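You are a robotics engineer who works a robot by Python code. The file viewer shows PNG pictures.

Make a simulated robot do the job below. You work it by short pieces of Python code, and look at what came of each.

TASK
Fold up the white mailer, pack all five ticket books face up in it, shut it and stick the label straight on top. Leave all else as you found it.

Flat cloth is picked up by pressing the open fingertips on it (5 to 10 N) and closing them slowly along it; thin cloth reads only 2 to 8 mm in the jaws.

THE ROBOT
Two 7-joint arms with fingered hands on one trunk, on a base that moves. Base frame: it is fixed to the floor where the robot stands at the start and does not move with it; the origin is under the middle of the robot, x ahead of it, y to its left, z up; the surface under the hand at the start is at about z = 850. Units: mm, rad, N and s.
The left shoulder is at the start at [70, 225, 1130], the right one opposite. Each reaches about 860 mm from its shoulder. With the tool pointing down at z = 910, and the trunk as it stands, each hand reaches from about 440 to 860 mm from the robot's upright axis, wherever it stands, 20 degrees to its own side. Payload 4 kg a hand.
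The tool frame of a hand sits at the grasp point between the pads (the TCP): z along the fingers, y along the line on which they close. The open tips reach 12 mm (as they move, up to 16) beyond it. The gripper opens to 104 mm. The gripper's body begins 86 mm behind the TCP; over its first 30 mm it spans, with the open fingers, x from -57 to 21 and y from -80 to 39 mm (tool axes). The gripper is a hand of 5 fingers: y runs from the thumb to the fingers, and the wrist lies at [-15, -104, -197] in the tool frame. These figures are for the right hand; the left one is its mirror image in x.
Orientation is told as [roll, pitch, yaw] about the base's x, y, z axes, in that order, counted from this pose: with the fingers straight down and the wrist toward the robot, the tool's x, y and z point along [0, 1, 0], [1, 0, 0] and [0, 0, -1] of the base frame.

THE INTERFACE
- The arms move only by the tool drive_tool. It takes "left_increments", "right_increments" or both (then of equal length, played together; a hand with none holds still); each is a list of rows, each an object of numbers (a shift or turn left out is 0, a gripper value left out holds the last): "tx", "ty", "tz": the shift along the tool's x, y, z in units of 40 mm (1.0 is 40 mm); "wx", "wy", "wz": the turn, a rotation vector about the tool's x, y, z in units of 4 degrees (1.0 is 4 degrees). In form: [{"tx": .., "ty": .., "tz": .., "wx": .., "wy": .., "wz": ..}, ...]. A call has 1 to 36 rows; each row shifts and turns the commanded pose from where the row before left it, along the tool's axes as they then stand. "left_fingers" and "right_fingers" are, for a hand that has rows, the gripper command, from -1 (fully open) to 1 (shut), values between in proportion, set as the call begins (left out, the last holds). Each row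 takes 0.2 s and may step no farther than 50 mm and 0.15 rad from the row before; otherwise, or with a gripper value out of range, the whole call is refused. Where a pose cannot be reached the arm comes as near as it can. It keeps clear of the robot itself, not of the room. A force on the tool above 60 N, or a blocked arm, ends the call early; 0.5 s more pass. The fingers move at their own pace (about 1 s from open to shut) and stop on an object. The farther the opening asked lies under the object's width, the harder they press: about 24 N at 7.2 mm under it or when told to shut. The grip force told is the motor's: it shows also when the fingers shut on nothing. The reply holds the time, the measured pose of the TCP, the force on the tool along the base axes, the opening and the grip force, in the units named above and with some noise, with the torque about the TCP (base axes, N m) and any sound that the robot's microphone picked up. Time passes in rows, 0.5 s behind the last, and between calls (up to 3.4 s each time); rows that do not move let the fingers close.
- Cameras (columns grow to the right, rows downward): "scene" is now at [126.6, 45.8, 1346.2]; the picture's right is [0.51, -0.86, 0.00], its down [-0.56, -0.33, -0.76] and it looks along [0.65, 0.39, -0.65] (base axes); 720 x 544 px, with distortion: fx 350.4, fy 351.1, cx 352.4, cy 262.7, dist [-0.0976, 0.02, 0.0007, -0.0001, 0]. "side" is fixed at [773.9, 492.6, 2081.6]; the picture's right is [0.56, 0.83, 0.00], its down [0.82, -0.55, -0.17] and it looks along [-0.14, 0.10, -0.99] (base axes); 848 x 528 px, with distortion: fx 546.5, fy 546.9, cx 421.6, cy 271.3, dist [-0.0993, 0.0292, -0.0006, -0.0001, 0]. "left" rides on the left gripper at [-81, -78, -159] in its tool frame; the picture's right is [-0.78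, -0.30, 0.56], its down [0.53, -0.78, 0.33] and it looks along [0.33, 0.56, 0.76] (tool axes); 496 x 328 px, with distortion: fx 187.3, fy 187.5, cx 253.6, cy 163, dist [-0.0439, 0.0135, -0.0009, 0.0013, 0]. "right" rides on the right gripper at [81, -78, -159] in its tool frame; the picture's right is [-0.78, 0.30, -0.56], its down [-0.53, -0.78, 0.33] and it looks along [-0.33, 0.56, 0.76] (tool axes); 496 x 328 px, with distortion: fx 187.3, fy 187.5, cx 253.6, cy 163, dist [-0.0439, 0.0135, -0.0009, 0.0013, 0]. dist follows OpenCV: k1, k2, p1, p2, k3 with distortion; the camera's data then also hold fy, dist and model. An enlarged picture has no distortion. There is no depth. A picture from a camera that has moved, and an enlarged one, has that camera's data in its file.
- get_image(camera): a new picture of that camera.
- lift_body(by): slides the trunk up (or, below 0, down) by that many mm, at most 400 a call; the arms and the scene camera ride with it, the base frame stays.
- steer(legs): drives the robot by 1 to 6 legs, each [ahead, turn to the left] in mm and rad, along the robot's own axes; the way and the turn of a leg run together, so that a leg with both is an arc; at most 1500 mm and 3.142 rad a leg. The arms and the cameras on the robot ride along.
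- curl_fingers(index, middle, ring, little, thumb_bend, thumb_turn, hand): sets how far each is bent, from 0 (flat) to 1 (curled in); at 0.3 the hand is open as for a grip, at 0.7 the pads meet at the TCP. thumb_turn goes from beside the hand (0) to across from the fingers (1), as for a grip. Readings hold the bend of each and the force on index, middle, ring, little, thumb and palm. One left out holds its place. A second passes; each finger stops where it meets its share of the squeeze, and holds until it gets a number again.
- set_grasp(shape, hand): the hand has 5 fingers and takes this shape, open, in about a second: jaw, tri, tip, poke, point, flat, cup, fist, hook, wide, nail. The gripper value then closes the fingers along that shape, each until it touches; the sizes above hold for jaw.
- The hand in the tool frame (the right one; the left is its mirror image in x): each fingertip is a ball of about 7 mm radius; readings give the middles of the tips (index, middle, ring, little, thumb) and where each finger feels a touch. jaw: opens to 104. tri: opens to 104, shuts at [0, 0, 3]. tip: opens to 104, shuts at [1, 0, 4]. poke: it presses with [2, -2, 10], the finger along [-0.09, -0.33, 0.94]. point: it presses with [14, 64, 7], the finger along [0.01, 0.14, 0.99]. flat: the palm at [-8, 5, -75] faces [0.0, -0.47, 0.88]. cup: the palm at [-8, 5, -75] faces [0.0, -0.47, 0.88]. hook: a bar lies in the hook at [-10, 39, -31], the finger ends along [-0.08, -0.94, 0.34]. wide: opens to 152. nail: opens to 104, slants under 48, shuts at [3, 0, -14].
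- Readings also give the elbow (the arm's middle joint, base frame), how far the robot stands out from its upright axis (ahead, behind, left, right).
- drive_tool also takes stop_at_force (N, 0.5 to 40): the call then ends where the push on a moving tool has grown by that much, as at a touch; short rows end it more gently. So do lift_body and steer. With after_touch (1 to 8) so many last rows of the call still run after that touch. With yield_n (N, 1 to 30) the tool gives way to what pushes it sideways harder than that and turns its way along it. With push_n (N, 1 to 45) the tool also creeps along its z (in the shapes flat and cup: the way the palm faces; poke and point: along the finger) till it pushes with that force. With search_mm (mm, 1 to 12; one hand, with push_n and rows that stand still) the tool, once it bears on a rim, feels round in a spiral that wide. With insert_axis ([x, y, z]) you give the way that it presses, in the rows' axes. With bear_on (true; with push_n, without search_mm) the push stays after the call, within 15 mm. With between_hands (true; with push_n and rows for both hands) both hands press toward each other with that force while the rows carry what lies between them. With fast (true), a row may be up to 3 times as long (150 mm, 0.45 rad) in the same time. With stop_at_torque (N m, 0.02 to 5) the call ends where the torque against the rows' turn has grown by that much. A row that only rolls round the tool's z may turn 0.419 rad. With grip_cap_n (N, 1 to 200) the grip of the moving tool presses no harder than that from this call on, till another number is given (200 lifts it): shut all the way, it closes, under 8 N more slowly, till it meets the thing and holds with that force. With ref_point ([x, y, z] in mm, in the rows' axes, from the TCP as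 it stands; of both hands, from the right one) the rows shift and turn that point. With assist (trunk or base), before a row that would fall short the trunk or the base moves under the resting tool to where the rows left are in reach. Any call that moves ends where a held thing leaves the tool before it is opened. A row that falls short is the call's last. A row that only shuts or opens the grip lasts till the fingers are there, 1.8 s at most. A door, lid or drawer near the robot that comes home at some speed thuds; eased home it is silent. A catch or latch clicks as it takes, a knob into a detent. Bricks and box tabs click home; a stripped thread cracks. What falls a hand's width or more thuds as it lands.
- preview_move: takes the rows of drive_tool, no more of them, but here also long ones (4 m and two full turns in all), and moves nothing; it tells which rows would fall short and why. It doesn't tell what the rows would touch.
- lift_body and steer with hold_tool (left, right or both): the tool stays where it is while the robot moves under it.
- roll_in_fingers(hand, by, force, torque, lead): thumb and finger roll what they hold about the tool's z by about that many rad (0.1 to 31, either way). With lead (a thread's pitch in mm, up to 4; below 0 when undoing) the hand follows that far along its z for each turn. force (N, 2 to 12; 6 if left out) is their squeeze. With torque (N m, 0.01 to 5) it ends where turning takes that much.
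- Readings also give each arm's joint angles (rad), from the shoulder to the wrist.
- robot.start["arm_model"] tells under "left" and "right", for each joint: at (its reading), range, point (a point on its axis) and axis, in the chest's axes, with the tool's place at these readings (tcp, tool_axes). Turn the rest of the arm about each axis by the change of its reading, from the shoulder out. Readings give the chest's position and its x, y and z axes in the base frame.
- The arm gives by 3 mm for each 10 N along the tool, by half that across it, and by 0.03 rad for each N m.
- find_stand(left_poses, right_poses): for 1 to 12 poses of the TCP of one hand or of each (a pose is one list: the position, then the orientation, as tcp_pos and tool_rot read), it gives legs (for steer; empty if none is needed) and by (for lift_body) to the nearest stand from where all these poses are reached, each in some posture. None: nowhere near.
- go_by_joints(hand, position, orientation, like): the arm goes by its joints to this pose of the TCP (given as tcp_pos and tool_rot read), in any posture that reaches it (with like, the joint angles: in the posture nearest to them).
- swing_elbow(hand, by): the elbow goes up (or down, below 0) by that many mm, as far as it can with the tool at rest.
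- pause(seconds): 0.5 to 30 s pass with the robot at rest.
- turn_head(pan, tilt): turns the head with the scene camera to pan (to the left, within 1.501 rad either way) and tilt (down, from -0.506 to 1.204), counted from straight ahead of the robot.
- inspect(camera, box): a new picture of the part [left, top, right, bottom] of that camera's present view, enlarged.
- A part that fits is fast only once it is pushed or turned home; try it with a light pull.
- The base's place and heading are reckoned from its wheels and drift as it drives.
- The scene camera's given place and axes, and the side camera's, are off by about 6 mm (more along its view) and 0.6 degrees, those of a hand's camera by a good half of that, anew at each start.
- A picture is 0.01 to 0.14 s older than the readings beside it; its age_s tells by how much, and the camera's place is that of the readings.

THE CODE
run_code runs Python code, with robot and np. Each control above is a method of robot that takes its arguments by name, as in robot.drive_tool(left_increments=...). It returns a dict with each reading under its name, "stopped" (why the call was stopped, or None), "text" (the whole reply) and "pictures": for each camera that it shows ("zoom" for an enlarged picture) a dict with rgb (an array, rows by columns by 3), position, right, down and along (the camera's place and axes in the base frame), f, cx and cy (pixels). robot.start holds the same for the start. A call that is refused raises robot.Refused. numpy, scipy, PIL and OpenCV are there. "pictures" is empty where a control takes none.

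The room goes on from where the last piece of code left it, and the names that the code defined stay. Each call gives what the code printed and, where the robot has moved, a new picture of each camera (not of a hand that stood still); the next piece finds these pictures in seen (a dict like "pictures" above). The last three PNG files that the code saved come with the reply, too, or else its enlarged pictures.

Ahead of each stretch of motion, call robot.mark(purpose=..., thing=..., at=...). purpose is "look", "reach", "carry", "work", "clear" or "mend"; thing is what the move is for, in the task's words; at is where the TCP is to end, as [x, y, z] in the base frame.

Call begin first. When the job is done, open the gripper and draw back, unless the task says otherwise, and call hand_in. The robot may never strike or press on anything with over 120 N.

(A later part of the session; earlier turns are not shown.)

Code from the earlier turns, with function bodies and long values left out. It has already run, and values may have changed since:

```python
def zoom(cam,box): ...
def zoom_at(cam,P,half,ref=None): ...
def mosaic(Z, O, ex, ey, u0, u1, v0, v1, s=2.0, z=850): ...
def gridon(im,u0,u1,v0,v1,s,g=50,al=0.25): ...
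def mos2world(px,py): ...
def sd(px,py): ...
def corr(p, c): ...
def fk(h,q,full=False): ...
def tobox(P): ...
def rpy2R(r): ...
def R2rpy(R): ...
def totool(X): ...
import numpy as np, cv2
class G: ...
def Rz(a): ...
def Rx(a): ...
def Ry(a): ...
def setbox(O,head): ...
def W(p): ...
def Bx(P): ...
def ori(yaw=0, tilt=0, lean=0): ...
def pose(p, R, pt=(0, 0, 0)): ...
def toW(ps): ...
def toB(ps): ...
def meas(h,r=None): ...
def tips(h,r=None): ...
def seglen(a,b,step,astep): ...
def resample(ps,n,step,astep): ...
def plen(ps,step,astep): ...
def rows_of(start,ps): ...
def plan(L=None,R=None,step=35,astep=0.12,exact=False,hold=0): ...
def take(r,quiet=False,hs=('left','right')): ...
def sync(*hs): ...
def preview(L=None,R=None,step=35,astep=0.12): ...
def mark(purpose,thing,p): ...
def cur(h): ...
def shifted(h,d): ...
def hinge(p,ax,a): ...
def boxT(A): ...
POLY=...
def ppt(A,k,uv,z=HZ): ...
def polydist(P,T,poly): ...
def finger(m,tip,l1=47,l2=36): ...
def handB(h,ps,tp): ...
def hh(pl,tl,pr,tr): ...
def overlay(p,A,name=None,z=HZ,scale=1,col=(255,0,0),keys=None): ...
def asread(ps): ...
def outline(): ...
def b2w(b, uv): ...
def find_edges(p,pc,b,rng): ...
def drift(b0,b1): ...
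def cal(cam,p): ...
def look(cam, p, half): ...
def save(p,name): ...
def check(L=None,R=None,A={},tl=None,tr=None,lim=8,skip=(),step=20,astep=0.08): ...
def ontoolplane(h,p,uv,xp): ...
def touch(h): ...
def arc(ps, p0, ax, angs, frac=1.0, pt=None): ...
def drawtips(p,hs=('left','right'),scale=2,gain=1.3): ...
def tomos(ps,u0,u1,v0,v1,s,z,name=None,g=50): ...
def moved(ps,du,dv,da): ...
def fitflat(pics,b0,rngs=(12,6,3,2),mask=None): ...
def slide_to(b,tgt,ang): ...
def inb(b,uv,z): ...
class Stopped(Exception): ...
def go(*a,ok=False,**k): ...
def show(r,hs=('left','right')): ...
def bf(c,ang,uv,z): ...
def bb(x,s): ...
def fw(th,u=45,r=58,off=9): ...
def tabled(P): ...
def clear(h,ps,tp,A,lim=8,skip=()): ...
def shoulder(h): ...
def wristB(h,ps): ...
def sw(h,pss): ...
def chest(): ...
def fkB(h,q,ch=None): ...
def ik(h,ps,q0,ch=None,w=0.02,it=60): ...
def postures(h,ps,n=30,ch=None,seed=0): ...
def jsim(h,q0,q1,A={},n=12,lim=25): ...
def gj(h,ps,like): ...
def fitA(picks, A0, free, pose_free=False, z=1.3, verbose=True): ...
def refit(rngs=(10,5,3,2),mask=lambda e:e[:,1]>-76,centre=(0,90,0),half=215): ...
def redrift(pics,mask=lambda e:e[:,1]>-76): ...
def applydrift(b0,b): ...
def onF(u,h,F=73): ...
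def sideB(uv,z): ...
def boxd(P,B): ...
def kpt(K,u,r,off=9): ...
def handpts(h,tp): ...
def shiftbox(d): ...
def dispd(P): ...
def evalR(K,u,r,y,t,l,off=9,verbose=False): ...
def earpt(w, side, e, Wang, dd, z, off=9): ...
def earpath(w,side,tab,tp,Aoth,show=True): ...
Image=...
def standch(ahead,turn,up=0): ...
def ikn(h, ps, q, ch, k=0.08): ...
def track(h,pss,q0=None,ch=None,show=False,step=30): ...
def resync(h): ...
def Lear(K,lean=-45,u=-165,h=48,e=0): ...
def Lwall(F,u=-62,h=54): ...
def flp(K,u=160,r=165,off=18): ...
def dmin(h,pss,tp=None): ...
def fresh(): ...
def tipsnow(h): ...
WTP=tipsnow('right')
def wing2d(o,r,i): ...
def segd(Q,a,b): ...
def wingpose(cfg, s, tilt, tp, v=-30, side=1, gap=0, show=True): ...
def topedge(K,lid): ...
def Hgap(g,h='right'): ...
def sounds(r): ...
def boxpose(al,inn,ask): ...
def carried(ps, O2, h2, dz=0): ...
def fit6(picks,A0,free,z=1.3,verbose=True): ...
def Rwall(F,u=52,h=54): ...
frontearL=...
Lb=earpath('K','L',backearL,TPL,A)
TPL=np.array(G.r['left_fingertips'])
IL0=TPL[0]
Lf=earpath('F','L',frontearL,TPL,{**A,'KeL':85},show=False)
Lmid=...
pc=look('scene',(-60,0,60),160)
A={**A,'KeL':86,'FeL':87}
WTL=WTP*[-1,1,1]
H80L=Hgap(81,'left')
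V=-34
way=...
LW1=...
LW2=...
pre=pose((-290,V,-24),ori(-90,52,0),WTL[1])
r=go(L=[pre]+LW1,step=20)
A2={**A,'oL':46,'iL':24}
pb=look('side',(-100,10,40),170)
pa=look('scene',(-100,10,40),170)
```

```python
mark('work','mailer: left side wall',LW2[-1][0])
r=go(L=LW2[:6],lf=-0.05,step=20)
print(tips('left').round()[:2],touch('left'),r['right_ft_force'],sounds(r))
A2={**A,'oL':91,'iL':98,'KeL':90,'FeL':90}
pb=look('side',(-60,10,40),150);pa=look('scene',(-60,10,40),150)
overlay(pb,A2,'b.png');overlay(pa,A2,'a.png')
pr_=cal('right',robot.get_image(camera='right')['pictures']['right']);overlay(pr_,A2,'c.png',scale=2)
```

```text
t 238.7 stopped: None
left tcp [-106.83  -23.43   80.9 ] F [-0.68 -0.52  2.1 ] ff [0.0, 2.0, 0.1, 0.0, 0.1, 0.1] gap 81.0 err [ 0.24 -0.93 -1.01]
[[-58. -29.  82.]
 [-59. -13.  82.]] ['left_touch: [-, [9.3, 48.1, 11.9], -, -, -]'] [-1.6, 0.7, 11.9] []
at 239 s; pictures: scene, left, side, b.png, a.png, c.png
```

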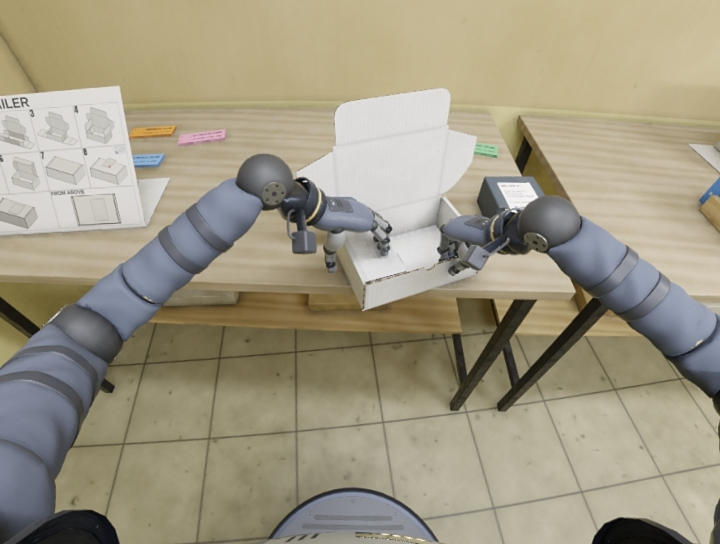

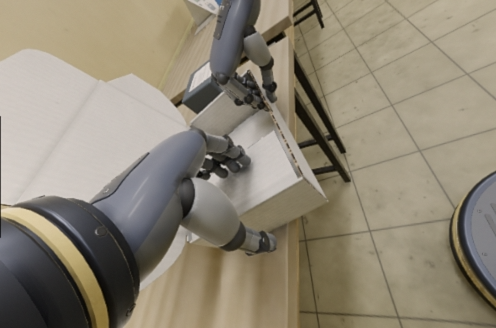

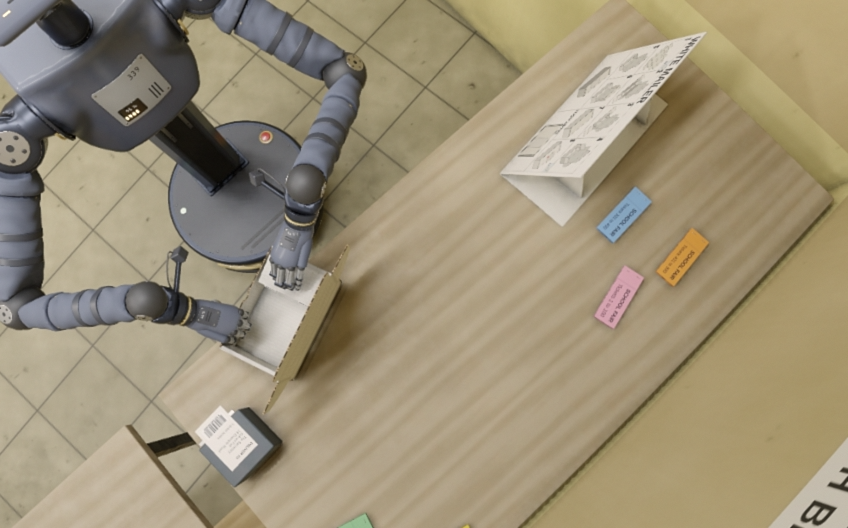

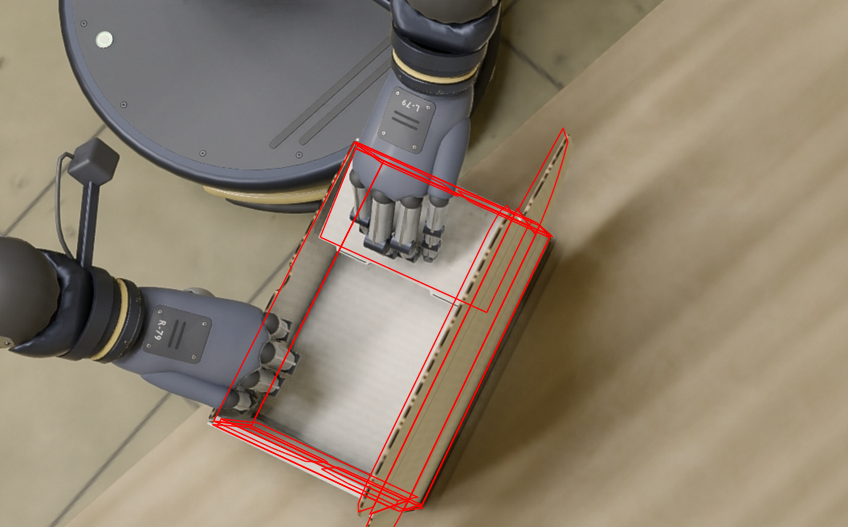

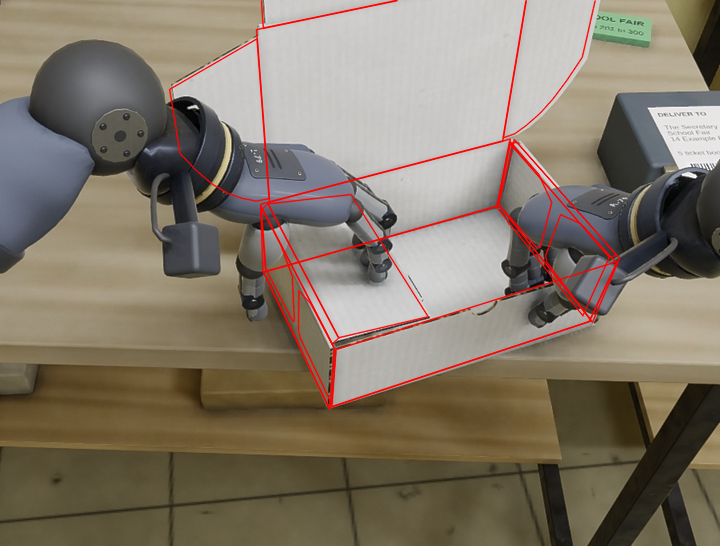

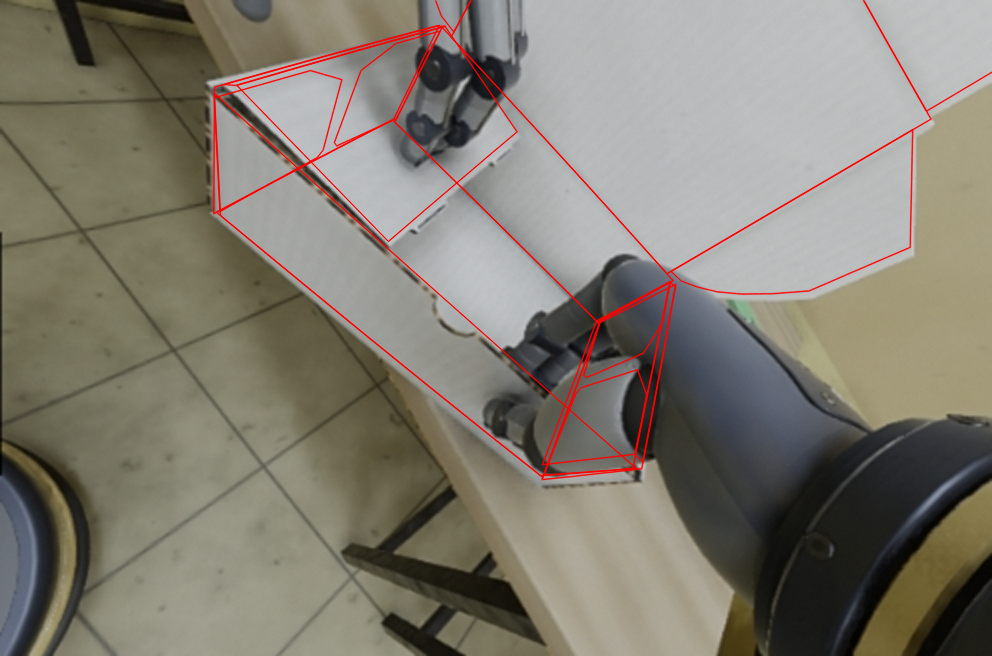

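```python
LW4=[wingpose((90,89,42),54,0,Hgap(50,'left'),v=-5,side=-1),wingpose((90,89,59),57,-2,Hgap(38,'left'),v=-3,side=-1),wingpose((90,89,73),59,-4,Hgap(26,'left'),v=-2,side=-1)]
for ps,g in zip(LW4,(50,38,26)): print(clear('left',ps,Hgap(g,'left'),{**A,'oL':90,'iL':150},lim=18,skip=('iL','FeL','KeL')))
mark('work','mailer: left side wall',LW4[-1][0])
r=go(L=[LW2[6]],step=14)
for ps,g in zip(LW4,(50,38,26)):
    if np.linalg.norm(r['left_ft_force'])>9: break
    r=go(L=[ps],lf=1-2*g/152,step=8)
    print(tips('left').round()[[0,1,4]].tolist(),touch('left'),sounds(r))
A2={**A,'oL':90,'iL':163,'KeL':90,'FeL':90}
pa=look('scene',(-60,10,40),150);overlay(pa,A2,'a.png')
pr_=cal('right',robot.inspect(camera='right',box=[90,10,270,150])['pictures']['zoom']);save(pr_,'c.png')
```

```text
(90, 89, 42) tip [68. 51.] off 8.3 by middleT outer th2 2.0 tcp [-100.  -16.   56.]
(90, 89, 59) tip [77. 36.] off 8.4 by middleT outer th2 -1.0 tcp [-103.  -14.   42.]
(90, 89, 73) tip [88. 26.] off 8.3 by middleT outer th2 -2.0 tcp [-107.  -13.   33.]
{('th2', 'oL'): 2.8, ('thumbT', 'oL'): 2.8, ('th1', 'oL'): 5.3, ('th1', 'rL'): 5.5, ('th2', 'rL'): 8.0}
{('thumbT', 'oL'): -0.4, ('th2', 'oL'): -0.4, ('th1', 'oL'): 3.9, ('th1', 'rL'): 7.6, ('th2', 'rL'): 12.7, ('th0', 'oL'): 17.6, ('th0', 'rL'): 17.6}
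{('thumbT', 'oL'): -1.4, ('th2', 'oL'): -1.4, ('th1', 'oL'): 4.6, ('th1', 'rL'): 11.0, ('th0', 'oL'): 12.8, ('th0', 'rL'): 12.8, ('thM', 'oL'): 16.3}
t 239.7 stopped: None
left tcp [-109.91  -20.23   68.6 ] F [ 0.71 -0.56  2.6 ] ff [0.4, 2.3, 0.0, 0.1, 0.0, 0.0] gap 80.3 err [-0.2  -1.73  0.35]
t 240.6 stopped: None
left tcp [-99.68 -15.51  55.6 ] F [ 1.66 -0.56  1.9 ] ff [2.7, 0.1, 0.1, 0.0, 0.0, 0.1] gap 57.2 err [ 0.14 -0.01 -0.44]
[[-64.0, -22.0, 52.0], [-61.0, -5.0, 52.0], [-133.0, -15.0, 52.0]] ['left_touch: [[-6.7, 31.6, 7.8], -, -, -, -]'] []
t 241.6 stopped: None
left tcp [-101.85  -14.64   42.9 ] F [ 1.12 -1.05  1.5 ] ff [2.4, 0.2, 0.0, 0.0, 0.5, 0.1] gap 38.3 err [ 0.73 -1.14  0.75]
[[-77.0, -20.0, 38.0], [-75.0, -4.0, 40.0], [-125.0, -14.0, 42.0]] ['left_touch: [[-5.5, 20.6, 6.2], -, -, -, [-0.1, -15.8, 2.6]]'] []
t 242.6 stopped: None
left tcp [-107.39  -12.37   33.5 ] F [ 2.29 -0.48  1.4 ] ff [1.8, 0.1, 0.4, 0.0, 0.7, 0.1] gap 33.2 err [0.09 0.13 0.49]
[[-85.0, -18.0, 29.0], [-83.0, -2.0, 28.0], [-127.0, -13.0, 33.0]] ['left_touch: [[-5.4, 17.4, 5.6], -, [27.1, 16.0, 3.0], -, [0.2, -11.2, 1.8]]'] []
at 243 s; pictures: scene, left, side, a.png, c.png
```

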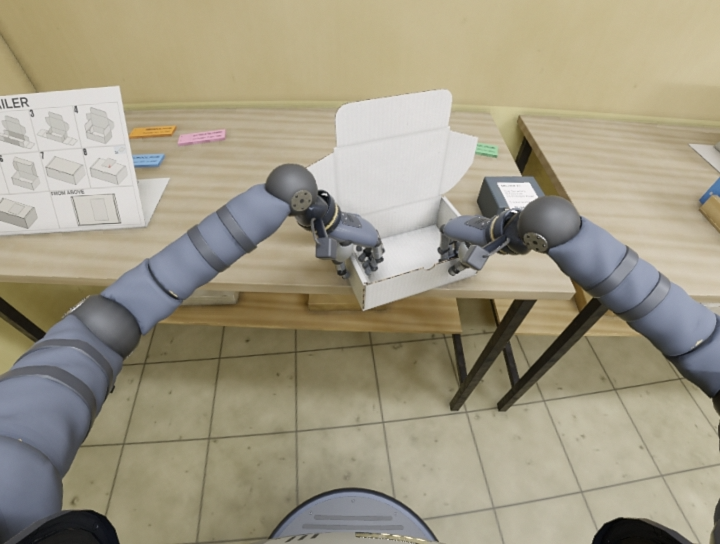

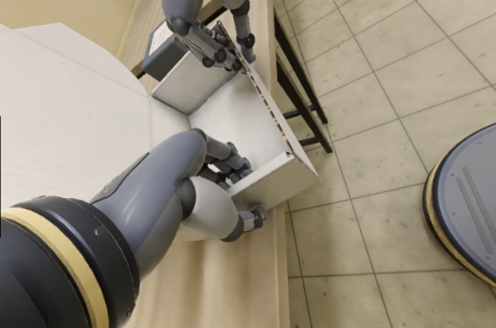

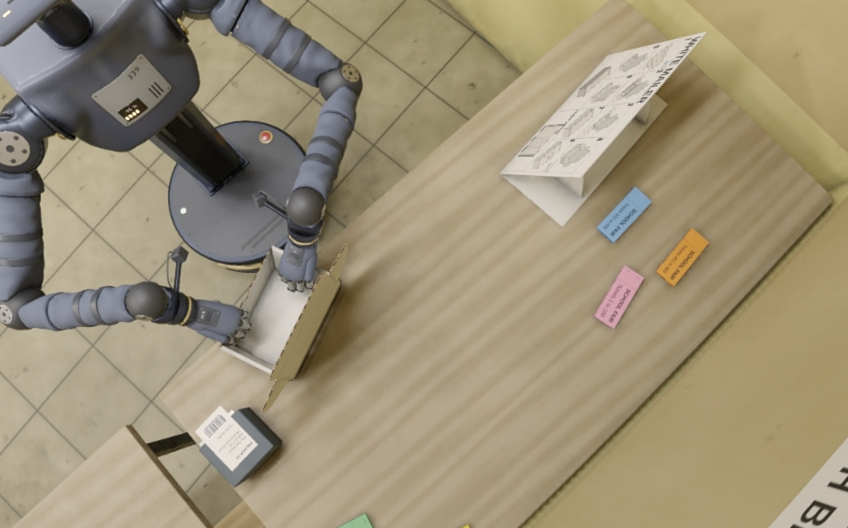

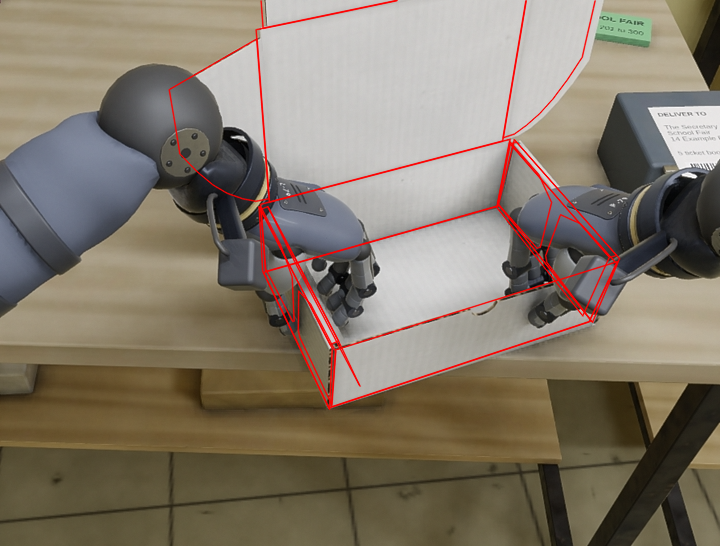

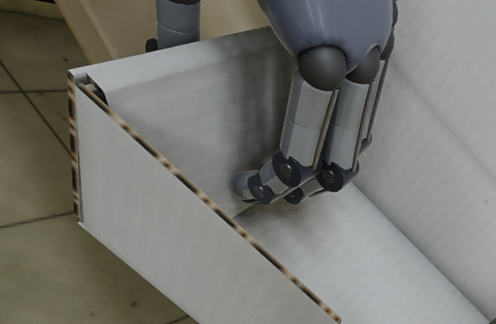

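```python
p0=cur('left')[0]
path=[pose(p0+[-7*t,0,1.5*t],ori(-90,-4+11*t,0)) for t in (0.25,0.5,0.75,1)]
mark('work','mailer: left side wall',path[-1][0])
r=go(L=path,lf=1,step=3,astep=0.04,hold=2)
print(sounds(r),r['left_fingertips'],touch('left'),r['left_moment'],r['right_ft_force'])
z=robot.inspect(camera='right',box=[90,10,270,150]);print(z['text']);save(z['pictures']['zoom'],'c.png')
```

```text
t 244.5 stopped: None
left tcp [-115.04  -13.51   33.6 ] F [ 1.9  -2.24 -0.7 ] ff [9.2, 3.8, 0.6, 0.5, 12.9, 0.1] gap 21.5 err [-0.56 -1.01 -0.91]
[] [[-6.0, 18.3, 4.1], [10.3, 19.2, 3.0], [28.8, 19.3, 0.7], [42.5, 18.2, -11.8], [-0.8, -11.2, 0.6]] ['left_touch: [[-5.9, 15.1, 3.8], [9.9, 13.9, 4.6], [28.4, 13.2, 0.1], [42.6, 12.3, -12.0], [-0.6, -7.1, 2.1]]'] [0.01, 0.03, -0.03] [-0.6, 1.2, 12.3]
2.23 times; it has an f, cx and cy of its own
at 245 s; pictures: scene, left, side, c.png
```

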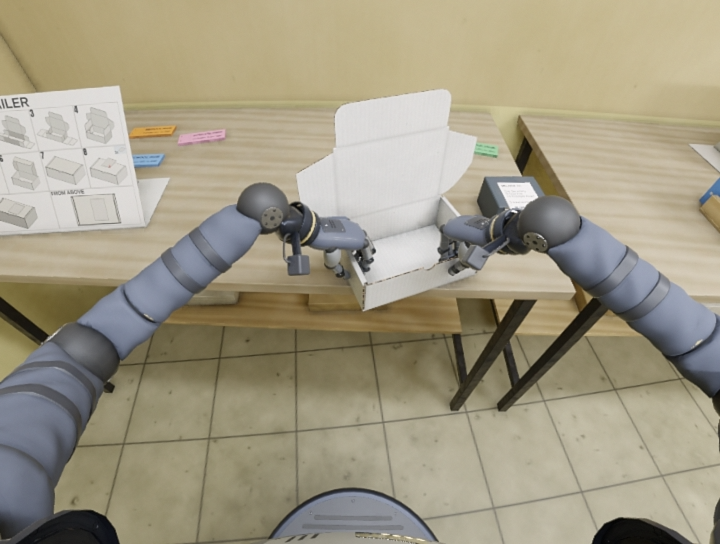

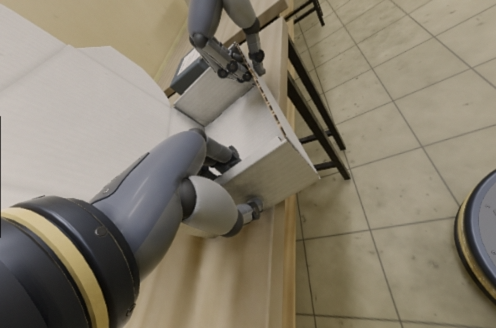

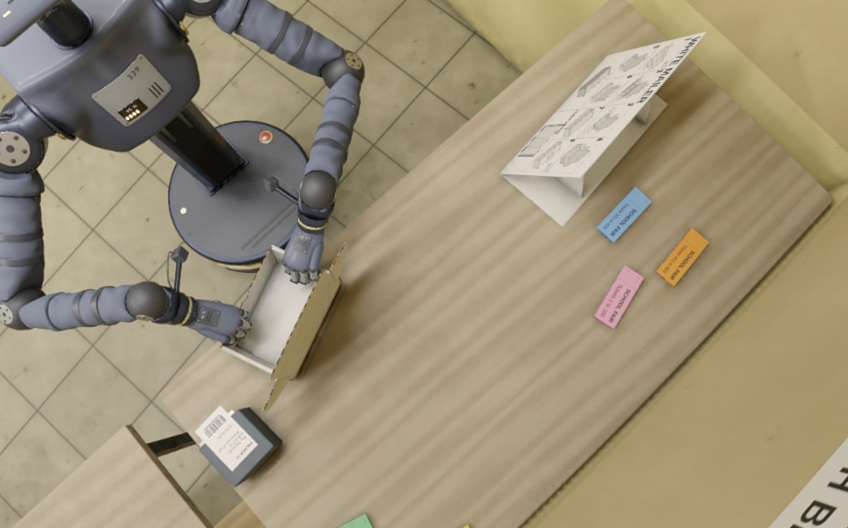

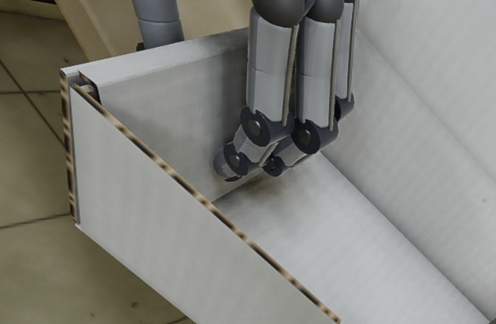

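```python
ps0=cur('left');tc=np.array([0,-7,2.1]);q=ps0[0]+ps0[1]@tc
path=[pose(q+[0.3*k,0,0],ori(-90,7+2.2*k,0),tc) for k in (1,2,3)]
mark('work','mailer: left side wall',path[-1][0])
r=go(L=path,step=3,astep=0.025,hold=2)
print(sounds(r),r['left_fingertips'],touch('left'),r['left_moment'],r['right_ft_force'])
z=robot.inspect(camera='right',box=[90,10,270,150]);print(z['text']);save(z['pictures']['zoom'],'c.png')
```

```text
t 246.7 stopped: None
left tcp [-116.    -12.21   33.8 ] F [-3.66 -0.2  -1.4 ] ff [10.2, 3.8, 1.1, 2.9, 22.1, 0.0] gap 11.7 err [-2.03  0.29 -1.46]
[] [[-6.0, 10.6, 3.2], [11.4, 13.5, 3.4], [27.4, 14.1, -0.4], [42.9, 16.0, -11.8], [0.0, -6.7, 0.6]] ['left_touch: [[-5.7, 6.4, 2.3], [11.1, 7.8, 1.1], [28.2, 9.6, -1.9], [43.6, 11.7, -13.4], [-0.1, -2.3, 2.4]]'] [0.16, 0.08, -0.1] [0.5, -0.3, 11.8]
2.23 times; it has an f, cx and cy of its own
at 247 s; pictures: scene, left, side, c.png
```

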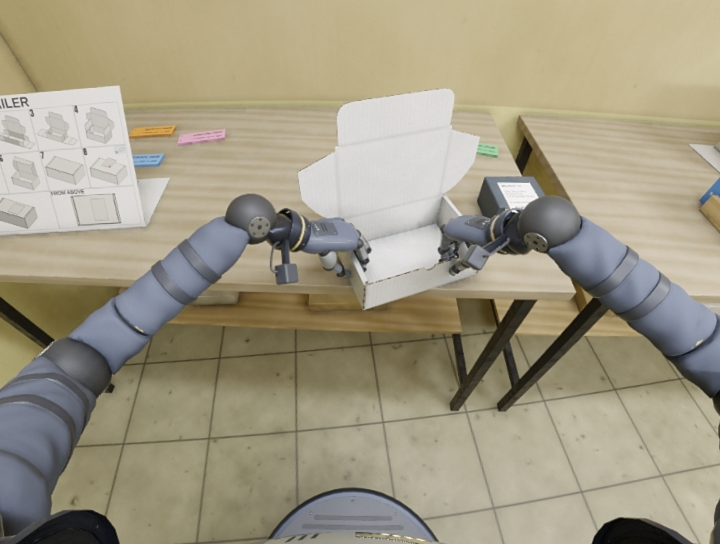

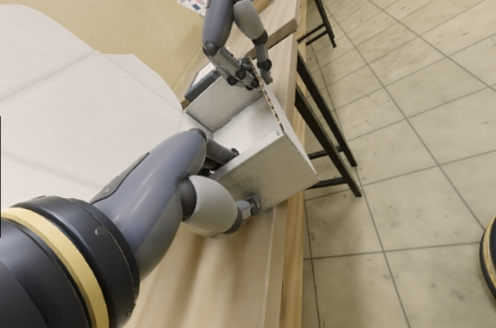

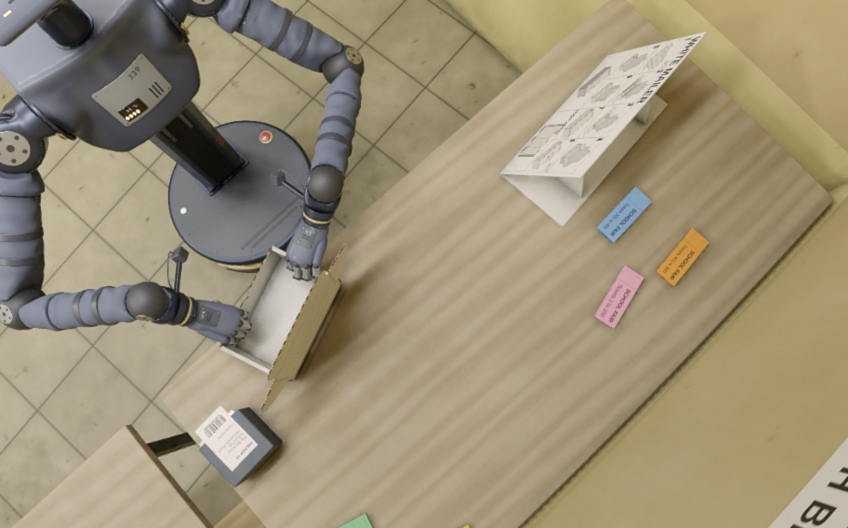

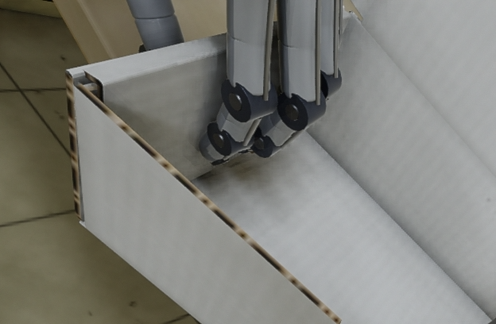

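```python
ps0=cur('left');tc=np.array([0,-2.3,2.4]);q=ps0[0]+ps0[1]@tc
path=[pose(q+[-0.5*k,0,-0.6*k],ori(-90,13.6-3*k,0),tc) for k in (1,2,3,4,5,6)]
mark('work','mailer: left side wall',path[-1][0])
r=go(L=path,step=3,astep=0.05,hold=2)
print(sounds(r),r['left_fingertips'],touch('left'),r['left_moment'],r['right_ft_force'])
z=robot.inspect(camera='right',box=[130,40,230,115]);print(z['text']);save(z['pictures']['zoom'],'c.png')
```

```text
t 248.7 stopped: None
left tcp [-115.27  -12.55   33.2 ] F [ 1.28 -0.21  3.9 ] ff [12.4, 5.0, 1.2, 0.1, 17.5, 0.1] gap 11.0 err [ 0.89 -0.05  2.2 ]
[] [[-6.0, 10.6, 3.2], [10.6, 12.5, 1.1], [28.2, 13.5, -1.2], [42.3, 13.9, -12.8], [0.0, -6.7, 0.6]] ['left_touch: [[-5.7, 7.1, 3.4], [10.6, 6.3, 2.1], [28.4, 6.5, -0.6], -, [0.6, -2.7, 0.8]]'] [-0.09, -0.05, -0.02] [2.2, 0.0, 14.0]
4.14 times; it has an f, cx and cy of its own
at 249 s; pictures: scene, left, side, c.png
```

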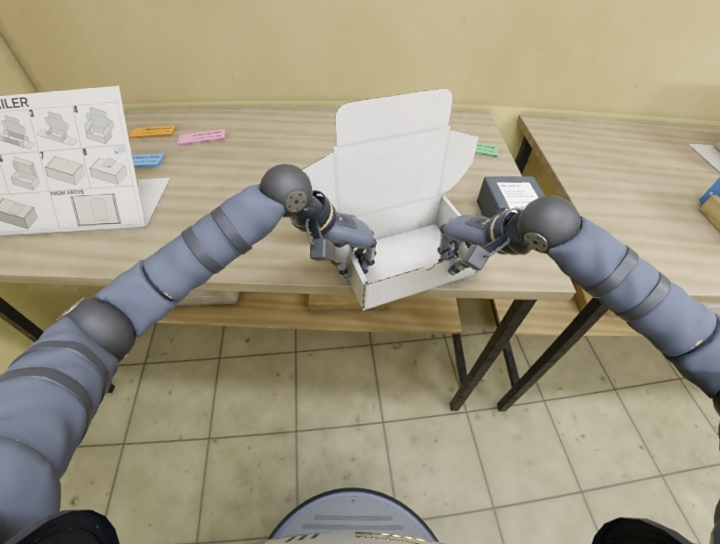

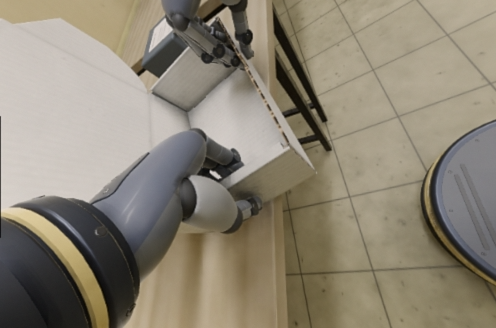

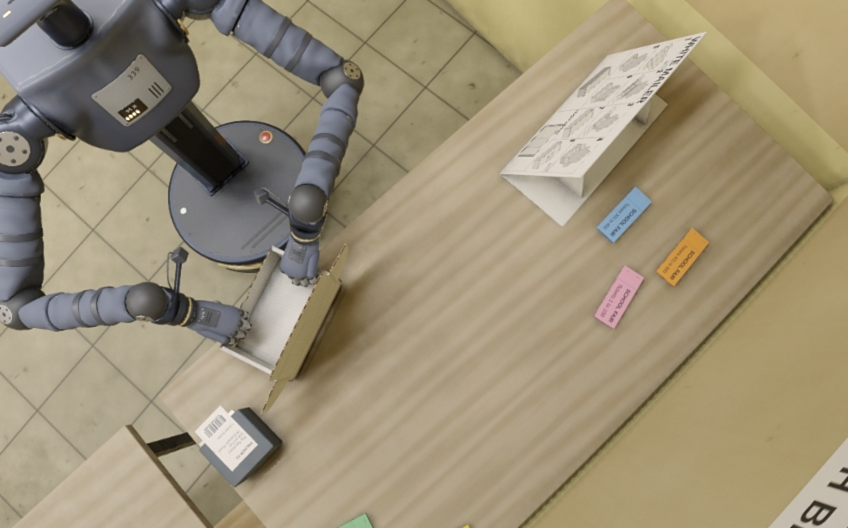

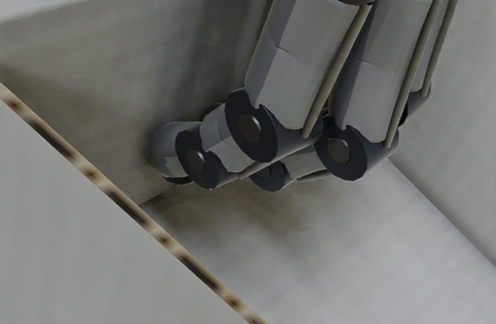

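```python
mark('clear','mailer: left side wall',cur('left')[0]+[0,0,2])
r=go(L=[shifted('left',(0,0,2))],lf=1-2*30/152,step=4,hold=3,ok=True)
print(sounds(r),r['left_fingertips'],touch('left'),r['right_ft_force'])
z=robot.inspect(camera='right',box=[90,10,270,150]);print(z['text']);save(z['pictures']['zoom'],'b.png')
z=robot.inspect(camera='right',box=[130,50,230,115]);print(z['text']);save(z['pictures']['zoom'],'c.png')
pa=look('scene',(-112,-30,40),60);save(pa,'a.png')
```

```text
t 250.0 stopped: None
left tcp [-118.45  -11.99   32.6 ] F [0.21 0.34 0.1 ] ff [0.1, 0.0, 0.0, 0.0, 0.0, 0.0] gap 29.7 err [-2.29  0.51 -0.4 ]
[] [[-5.6, 21.7, 4.3], [11.6, 21.7, 2.5], [27.8, 22.8, -0.4], [42.2, 23.7, -13.5], [0.1, -22.1, 2.9]] [] [-0.1, -0.7, 12.1]
2.23 times; it has an f, cx and cy of its own
4.78 times; it has an f, cx and cy of its own
at 250 s; pictures: scene, left, side, b.png, c.png, a.png
```

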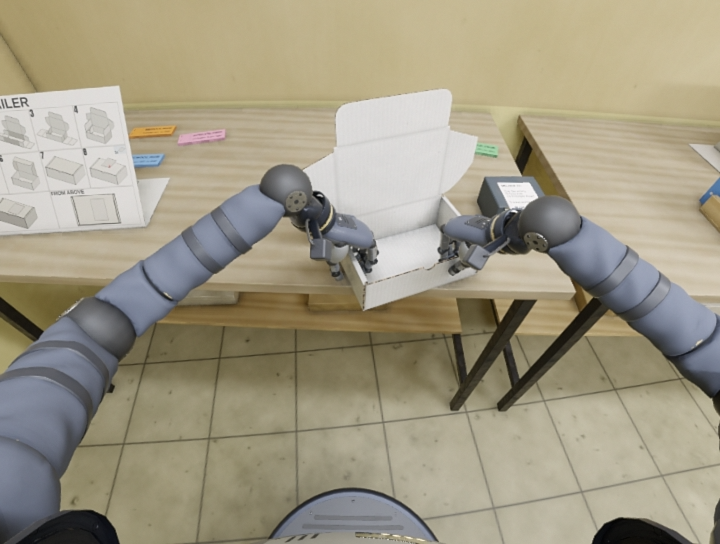

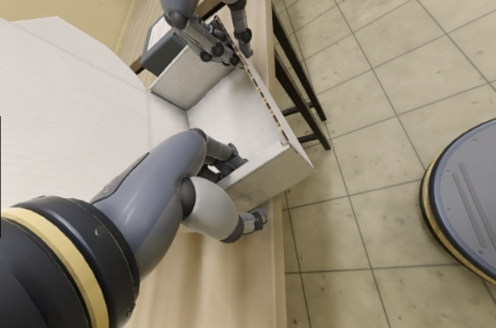

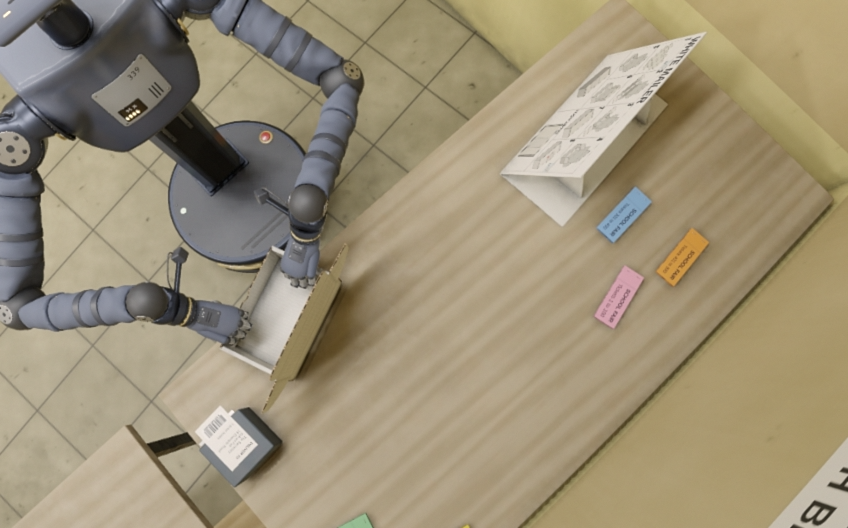

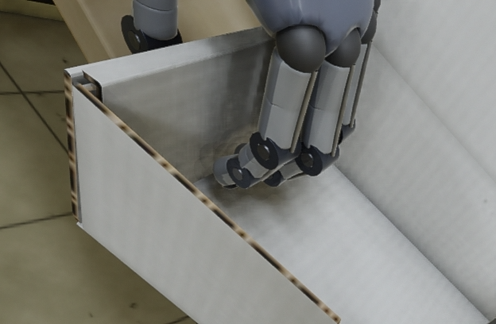

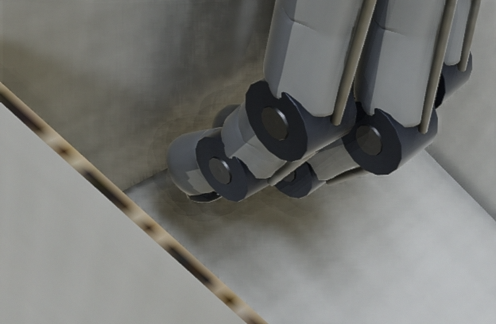

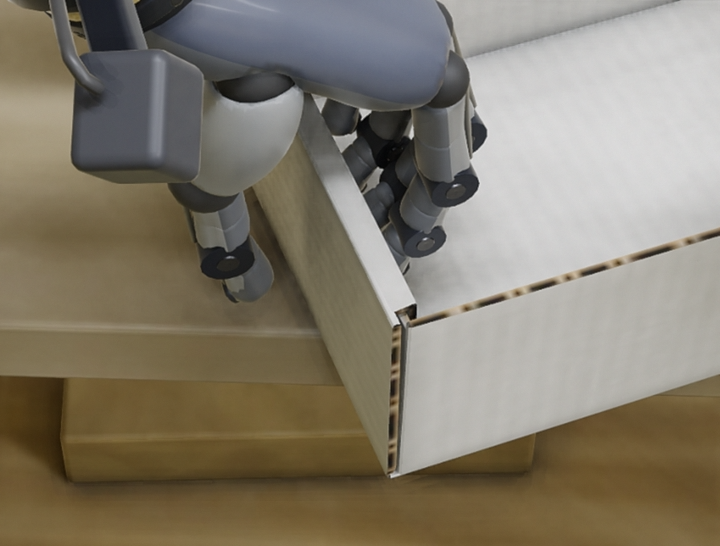

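```python
tp=np.array(G.r['left_fingertips']);mid2=(tp[0]+tp[1])/2
top=pose((-113,8,97),ori(-90,0,0),mid2)
up=[(cur('left')[0]+[0,4,40],ori(-90,-2,0)),(cur('left')[0]+[-2,10,66],ori(-90,0,0)),top]
A={**A,'oL':90,'iL':180,'KeL':90,'FeL':90}
print(clear('left',top,tp,A,lim=20),tabled(np.array([[-113,0,-5.]])))
mark('reach','mailer: left side wall, top',top[0])
r=go(L=up,step=20);print(sounds(r))
z=robot.inspect(camera='right',box=[130,50,230,115]);print(z['text']);save(z['pictures']['zoom'],'c.png')
pl=cal('left',robot.inspect(camera='left',box=[200,120,320,220])['pictures']['zoom']);save(pl,'b.png')
pa=look('scene',(-112,-20,70),60);Image.fromarray(drawtips(pa,hs=('left',),scale=1,gain=1)).save('a.png')
```

```text
{('indexT', 'rL'): 8.7, ('indexT', 'iL'): 8.7, ('indexT', 'oL'): 10.3, ('middleT', 'rL'): 10.5, ('middleT', 'iL'): 10.5, ('middleT', 'oL'): 12.0, ('index3', 'rL'): 12.3} [-5.]
t 251.5 stopped: None
left tcp [-136.14    4.64   99.3 ] F [-0.29  0.3  -0.1 ] ff [0.1, 0.1, 0.1, 0.0, 0.0, 0.1] gap 30.8 err [-1.44 -0.36 -1.1 ]
[]
4.78 times; it has an f, cx and cy of its own
at 251 s; pictures: scene, left, side, c.png, b.png, a.png
```

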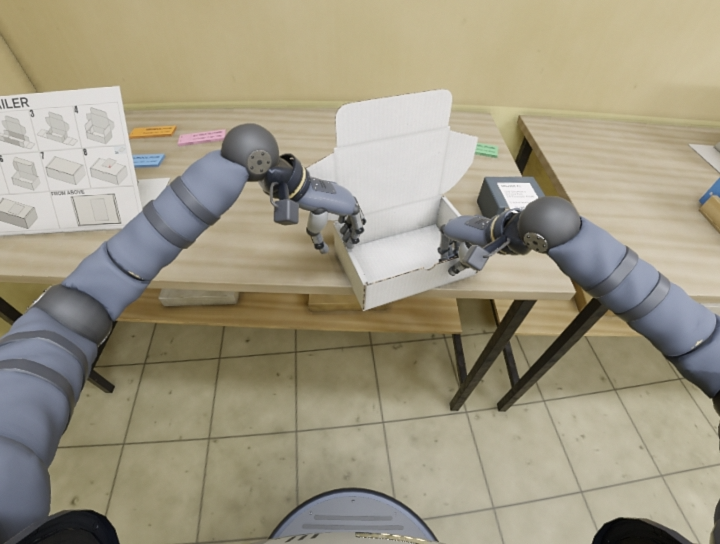

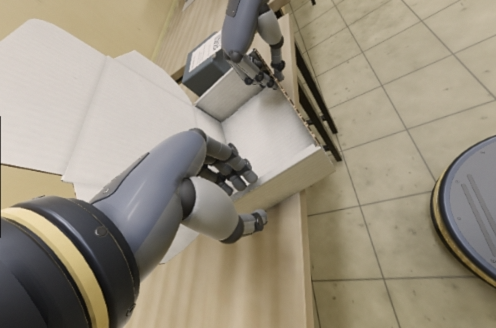

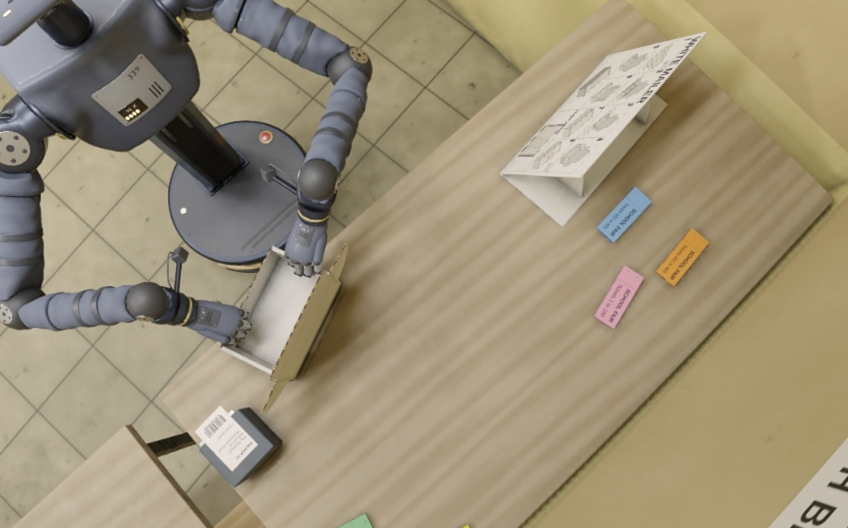

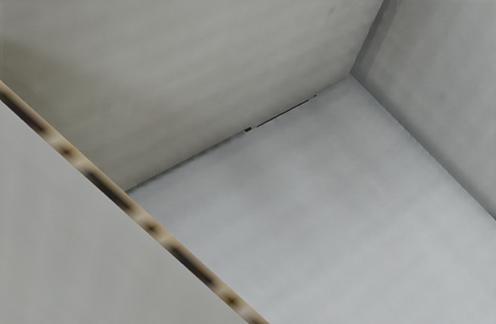

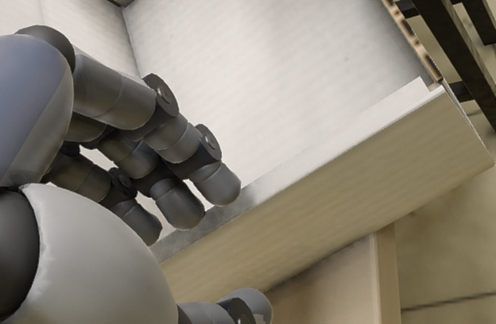

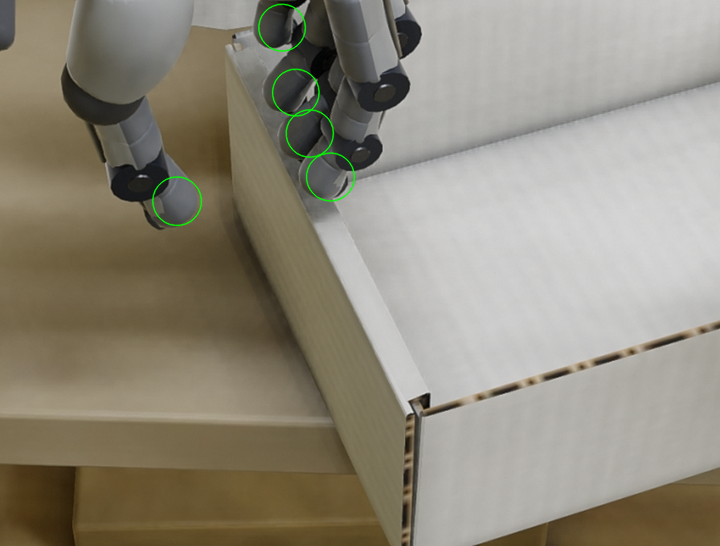

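```python
mark('work','mailer: left side wall, top',cur('left')[0]+[0,0,-9])
rows=[{'tz':2/40}]*2+[{'tx':0}]*5
r=take(robot.drive_tool(left_increments=rows,push_n=15),hs=('left',));print(sounds(r),touch('left'),tips('left').round(1)[:3])
z=robot.inspect(camera='right',box=[150,55,215,100]);print(z['text']);save(z['pictures']['zoom'],'c.png')
```

```text
t 253.4 stopped: None
heard: click, click
left tcp [-133.85    5.1    90.1 ] F [ 0.39  0.82 15.5 ] ff [13.4, 1.2, 0.0, 0.0, 0.0, 0.0] gap 30.0 err [  0.85   0.1  -10.3 ]
['heard: click, click'] ['left_touch: [[-9.5, 21.8, 12.6], [6.4, 21.0, 11.8], -, -, -]'] [[-112.6   -1.6   86.7]
 [-111.5   16.6   87. ]
 [-110.7   32.4   90.5]]
6.89 times; it has an f, cx and cy of its own
at 253 s; pictures: scene, left, side, c.png
```

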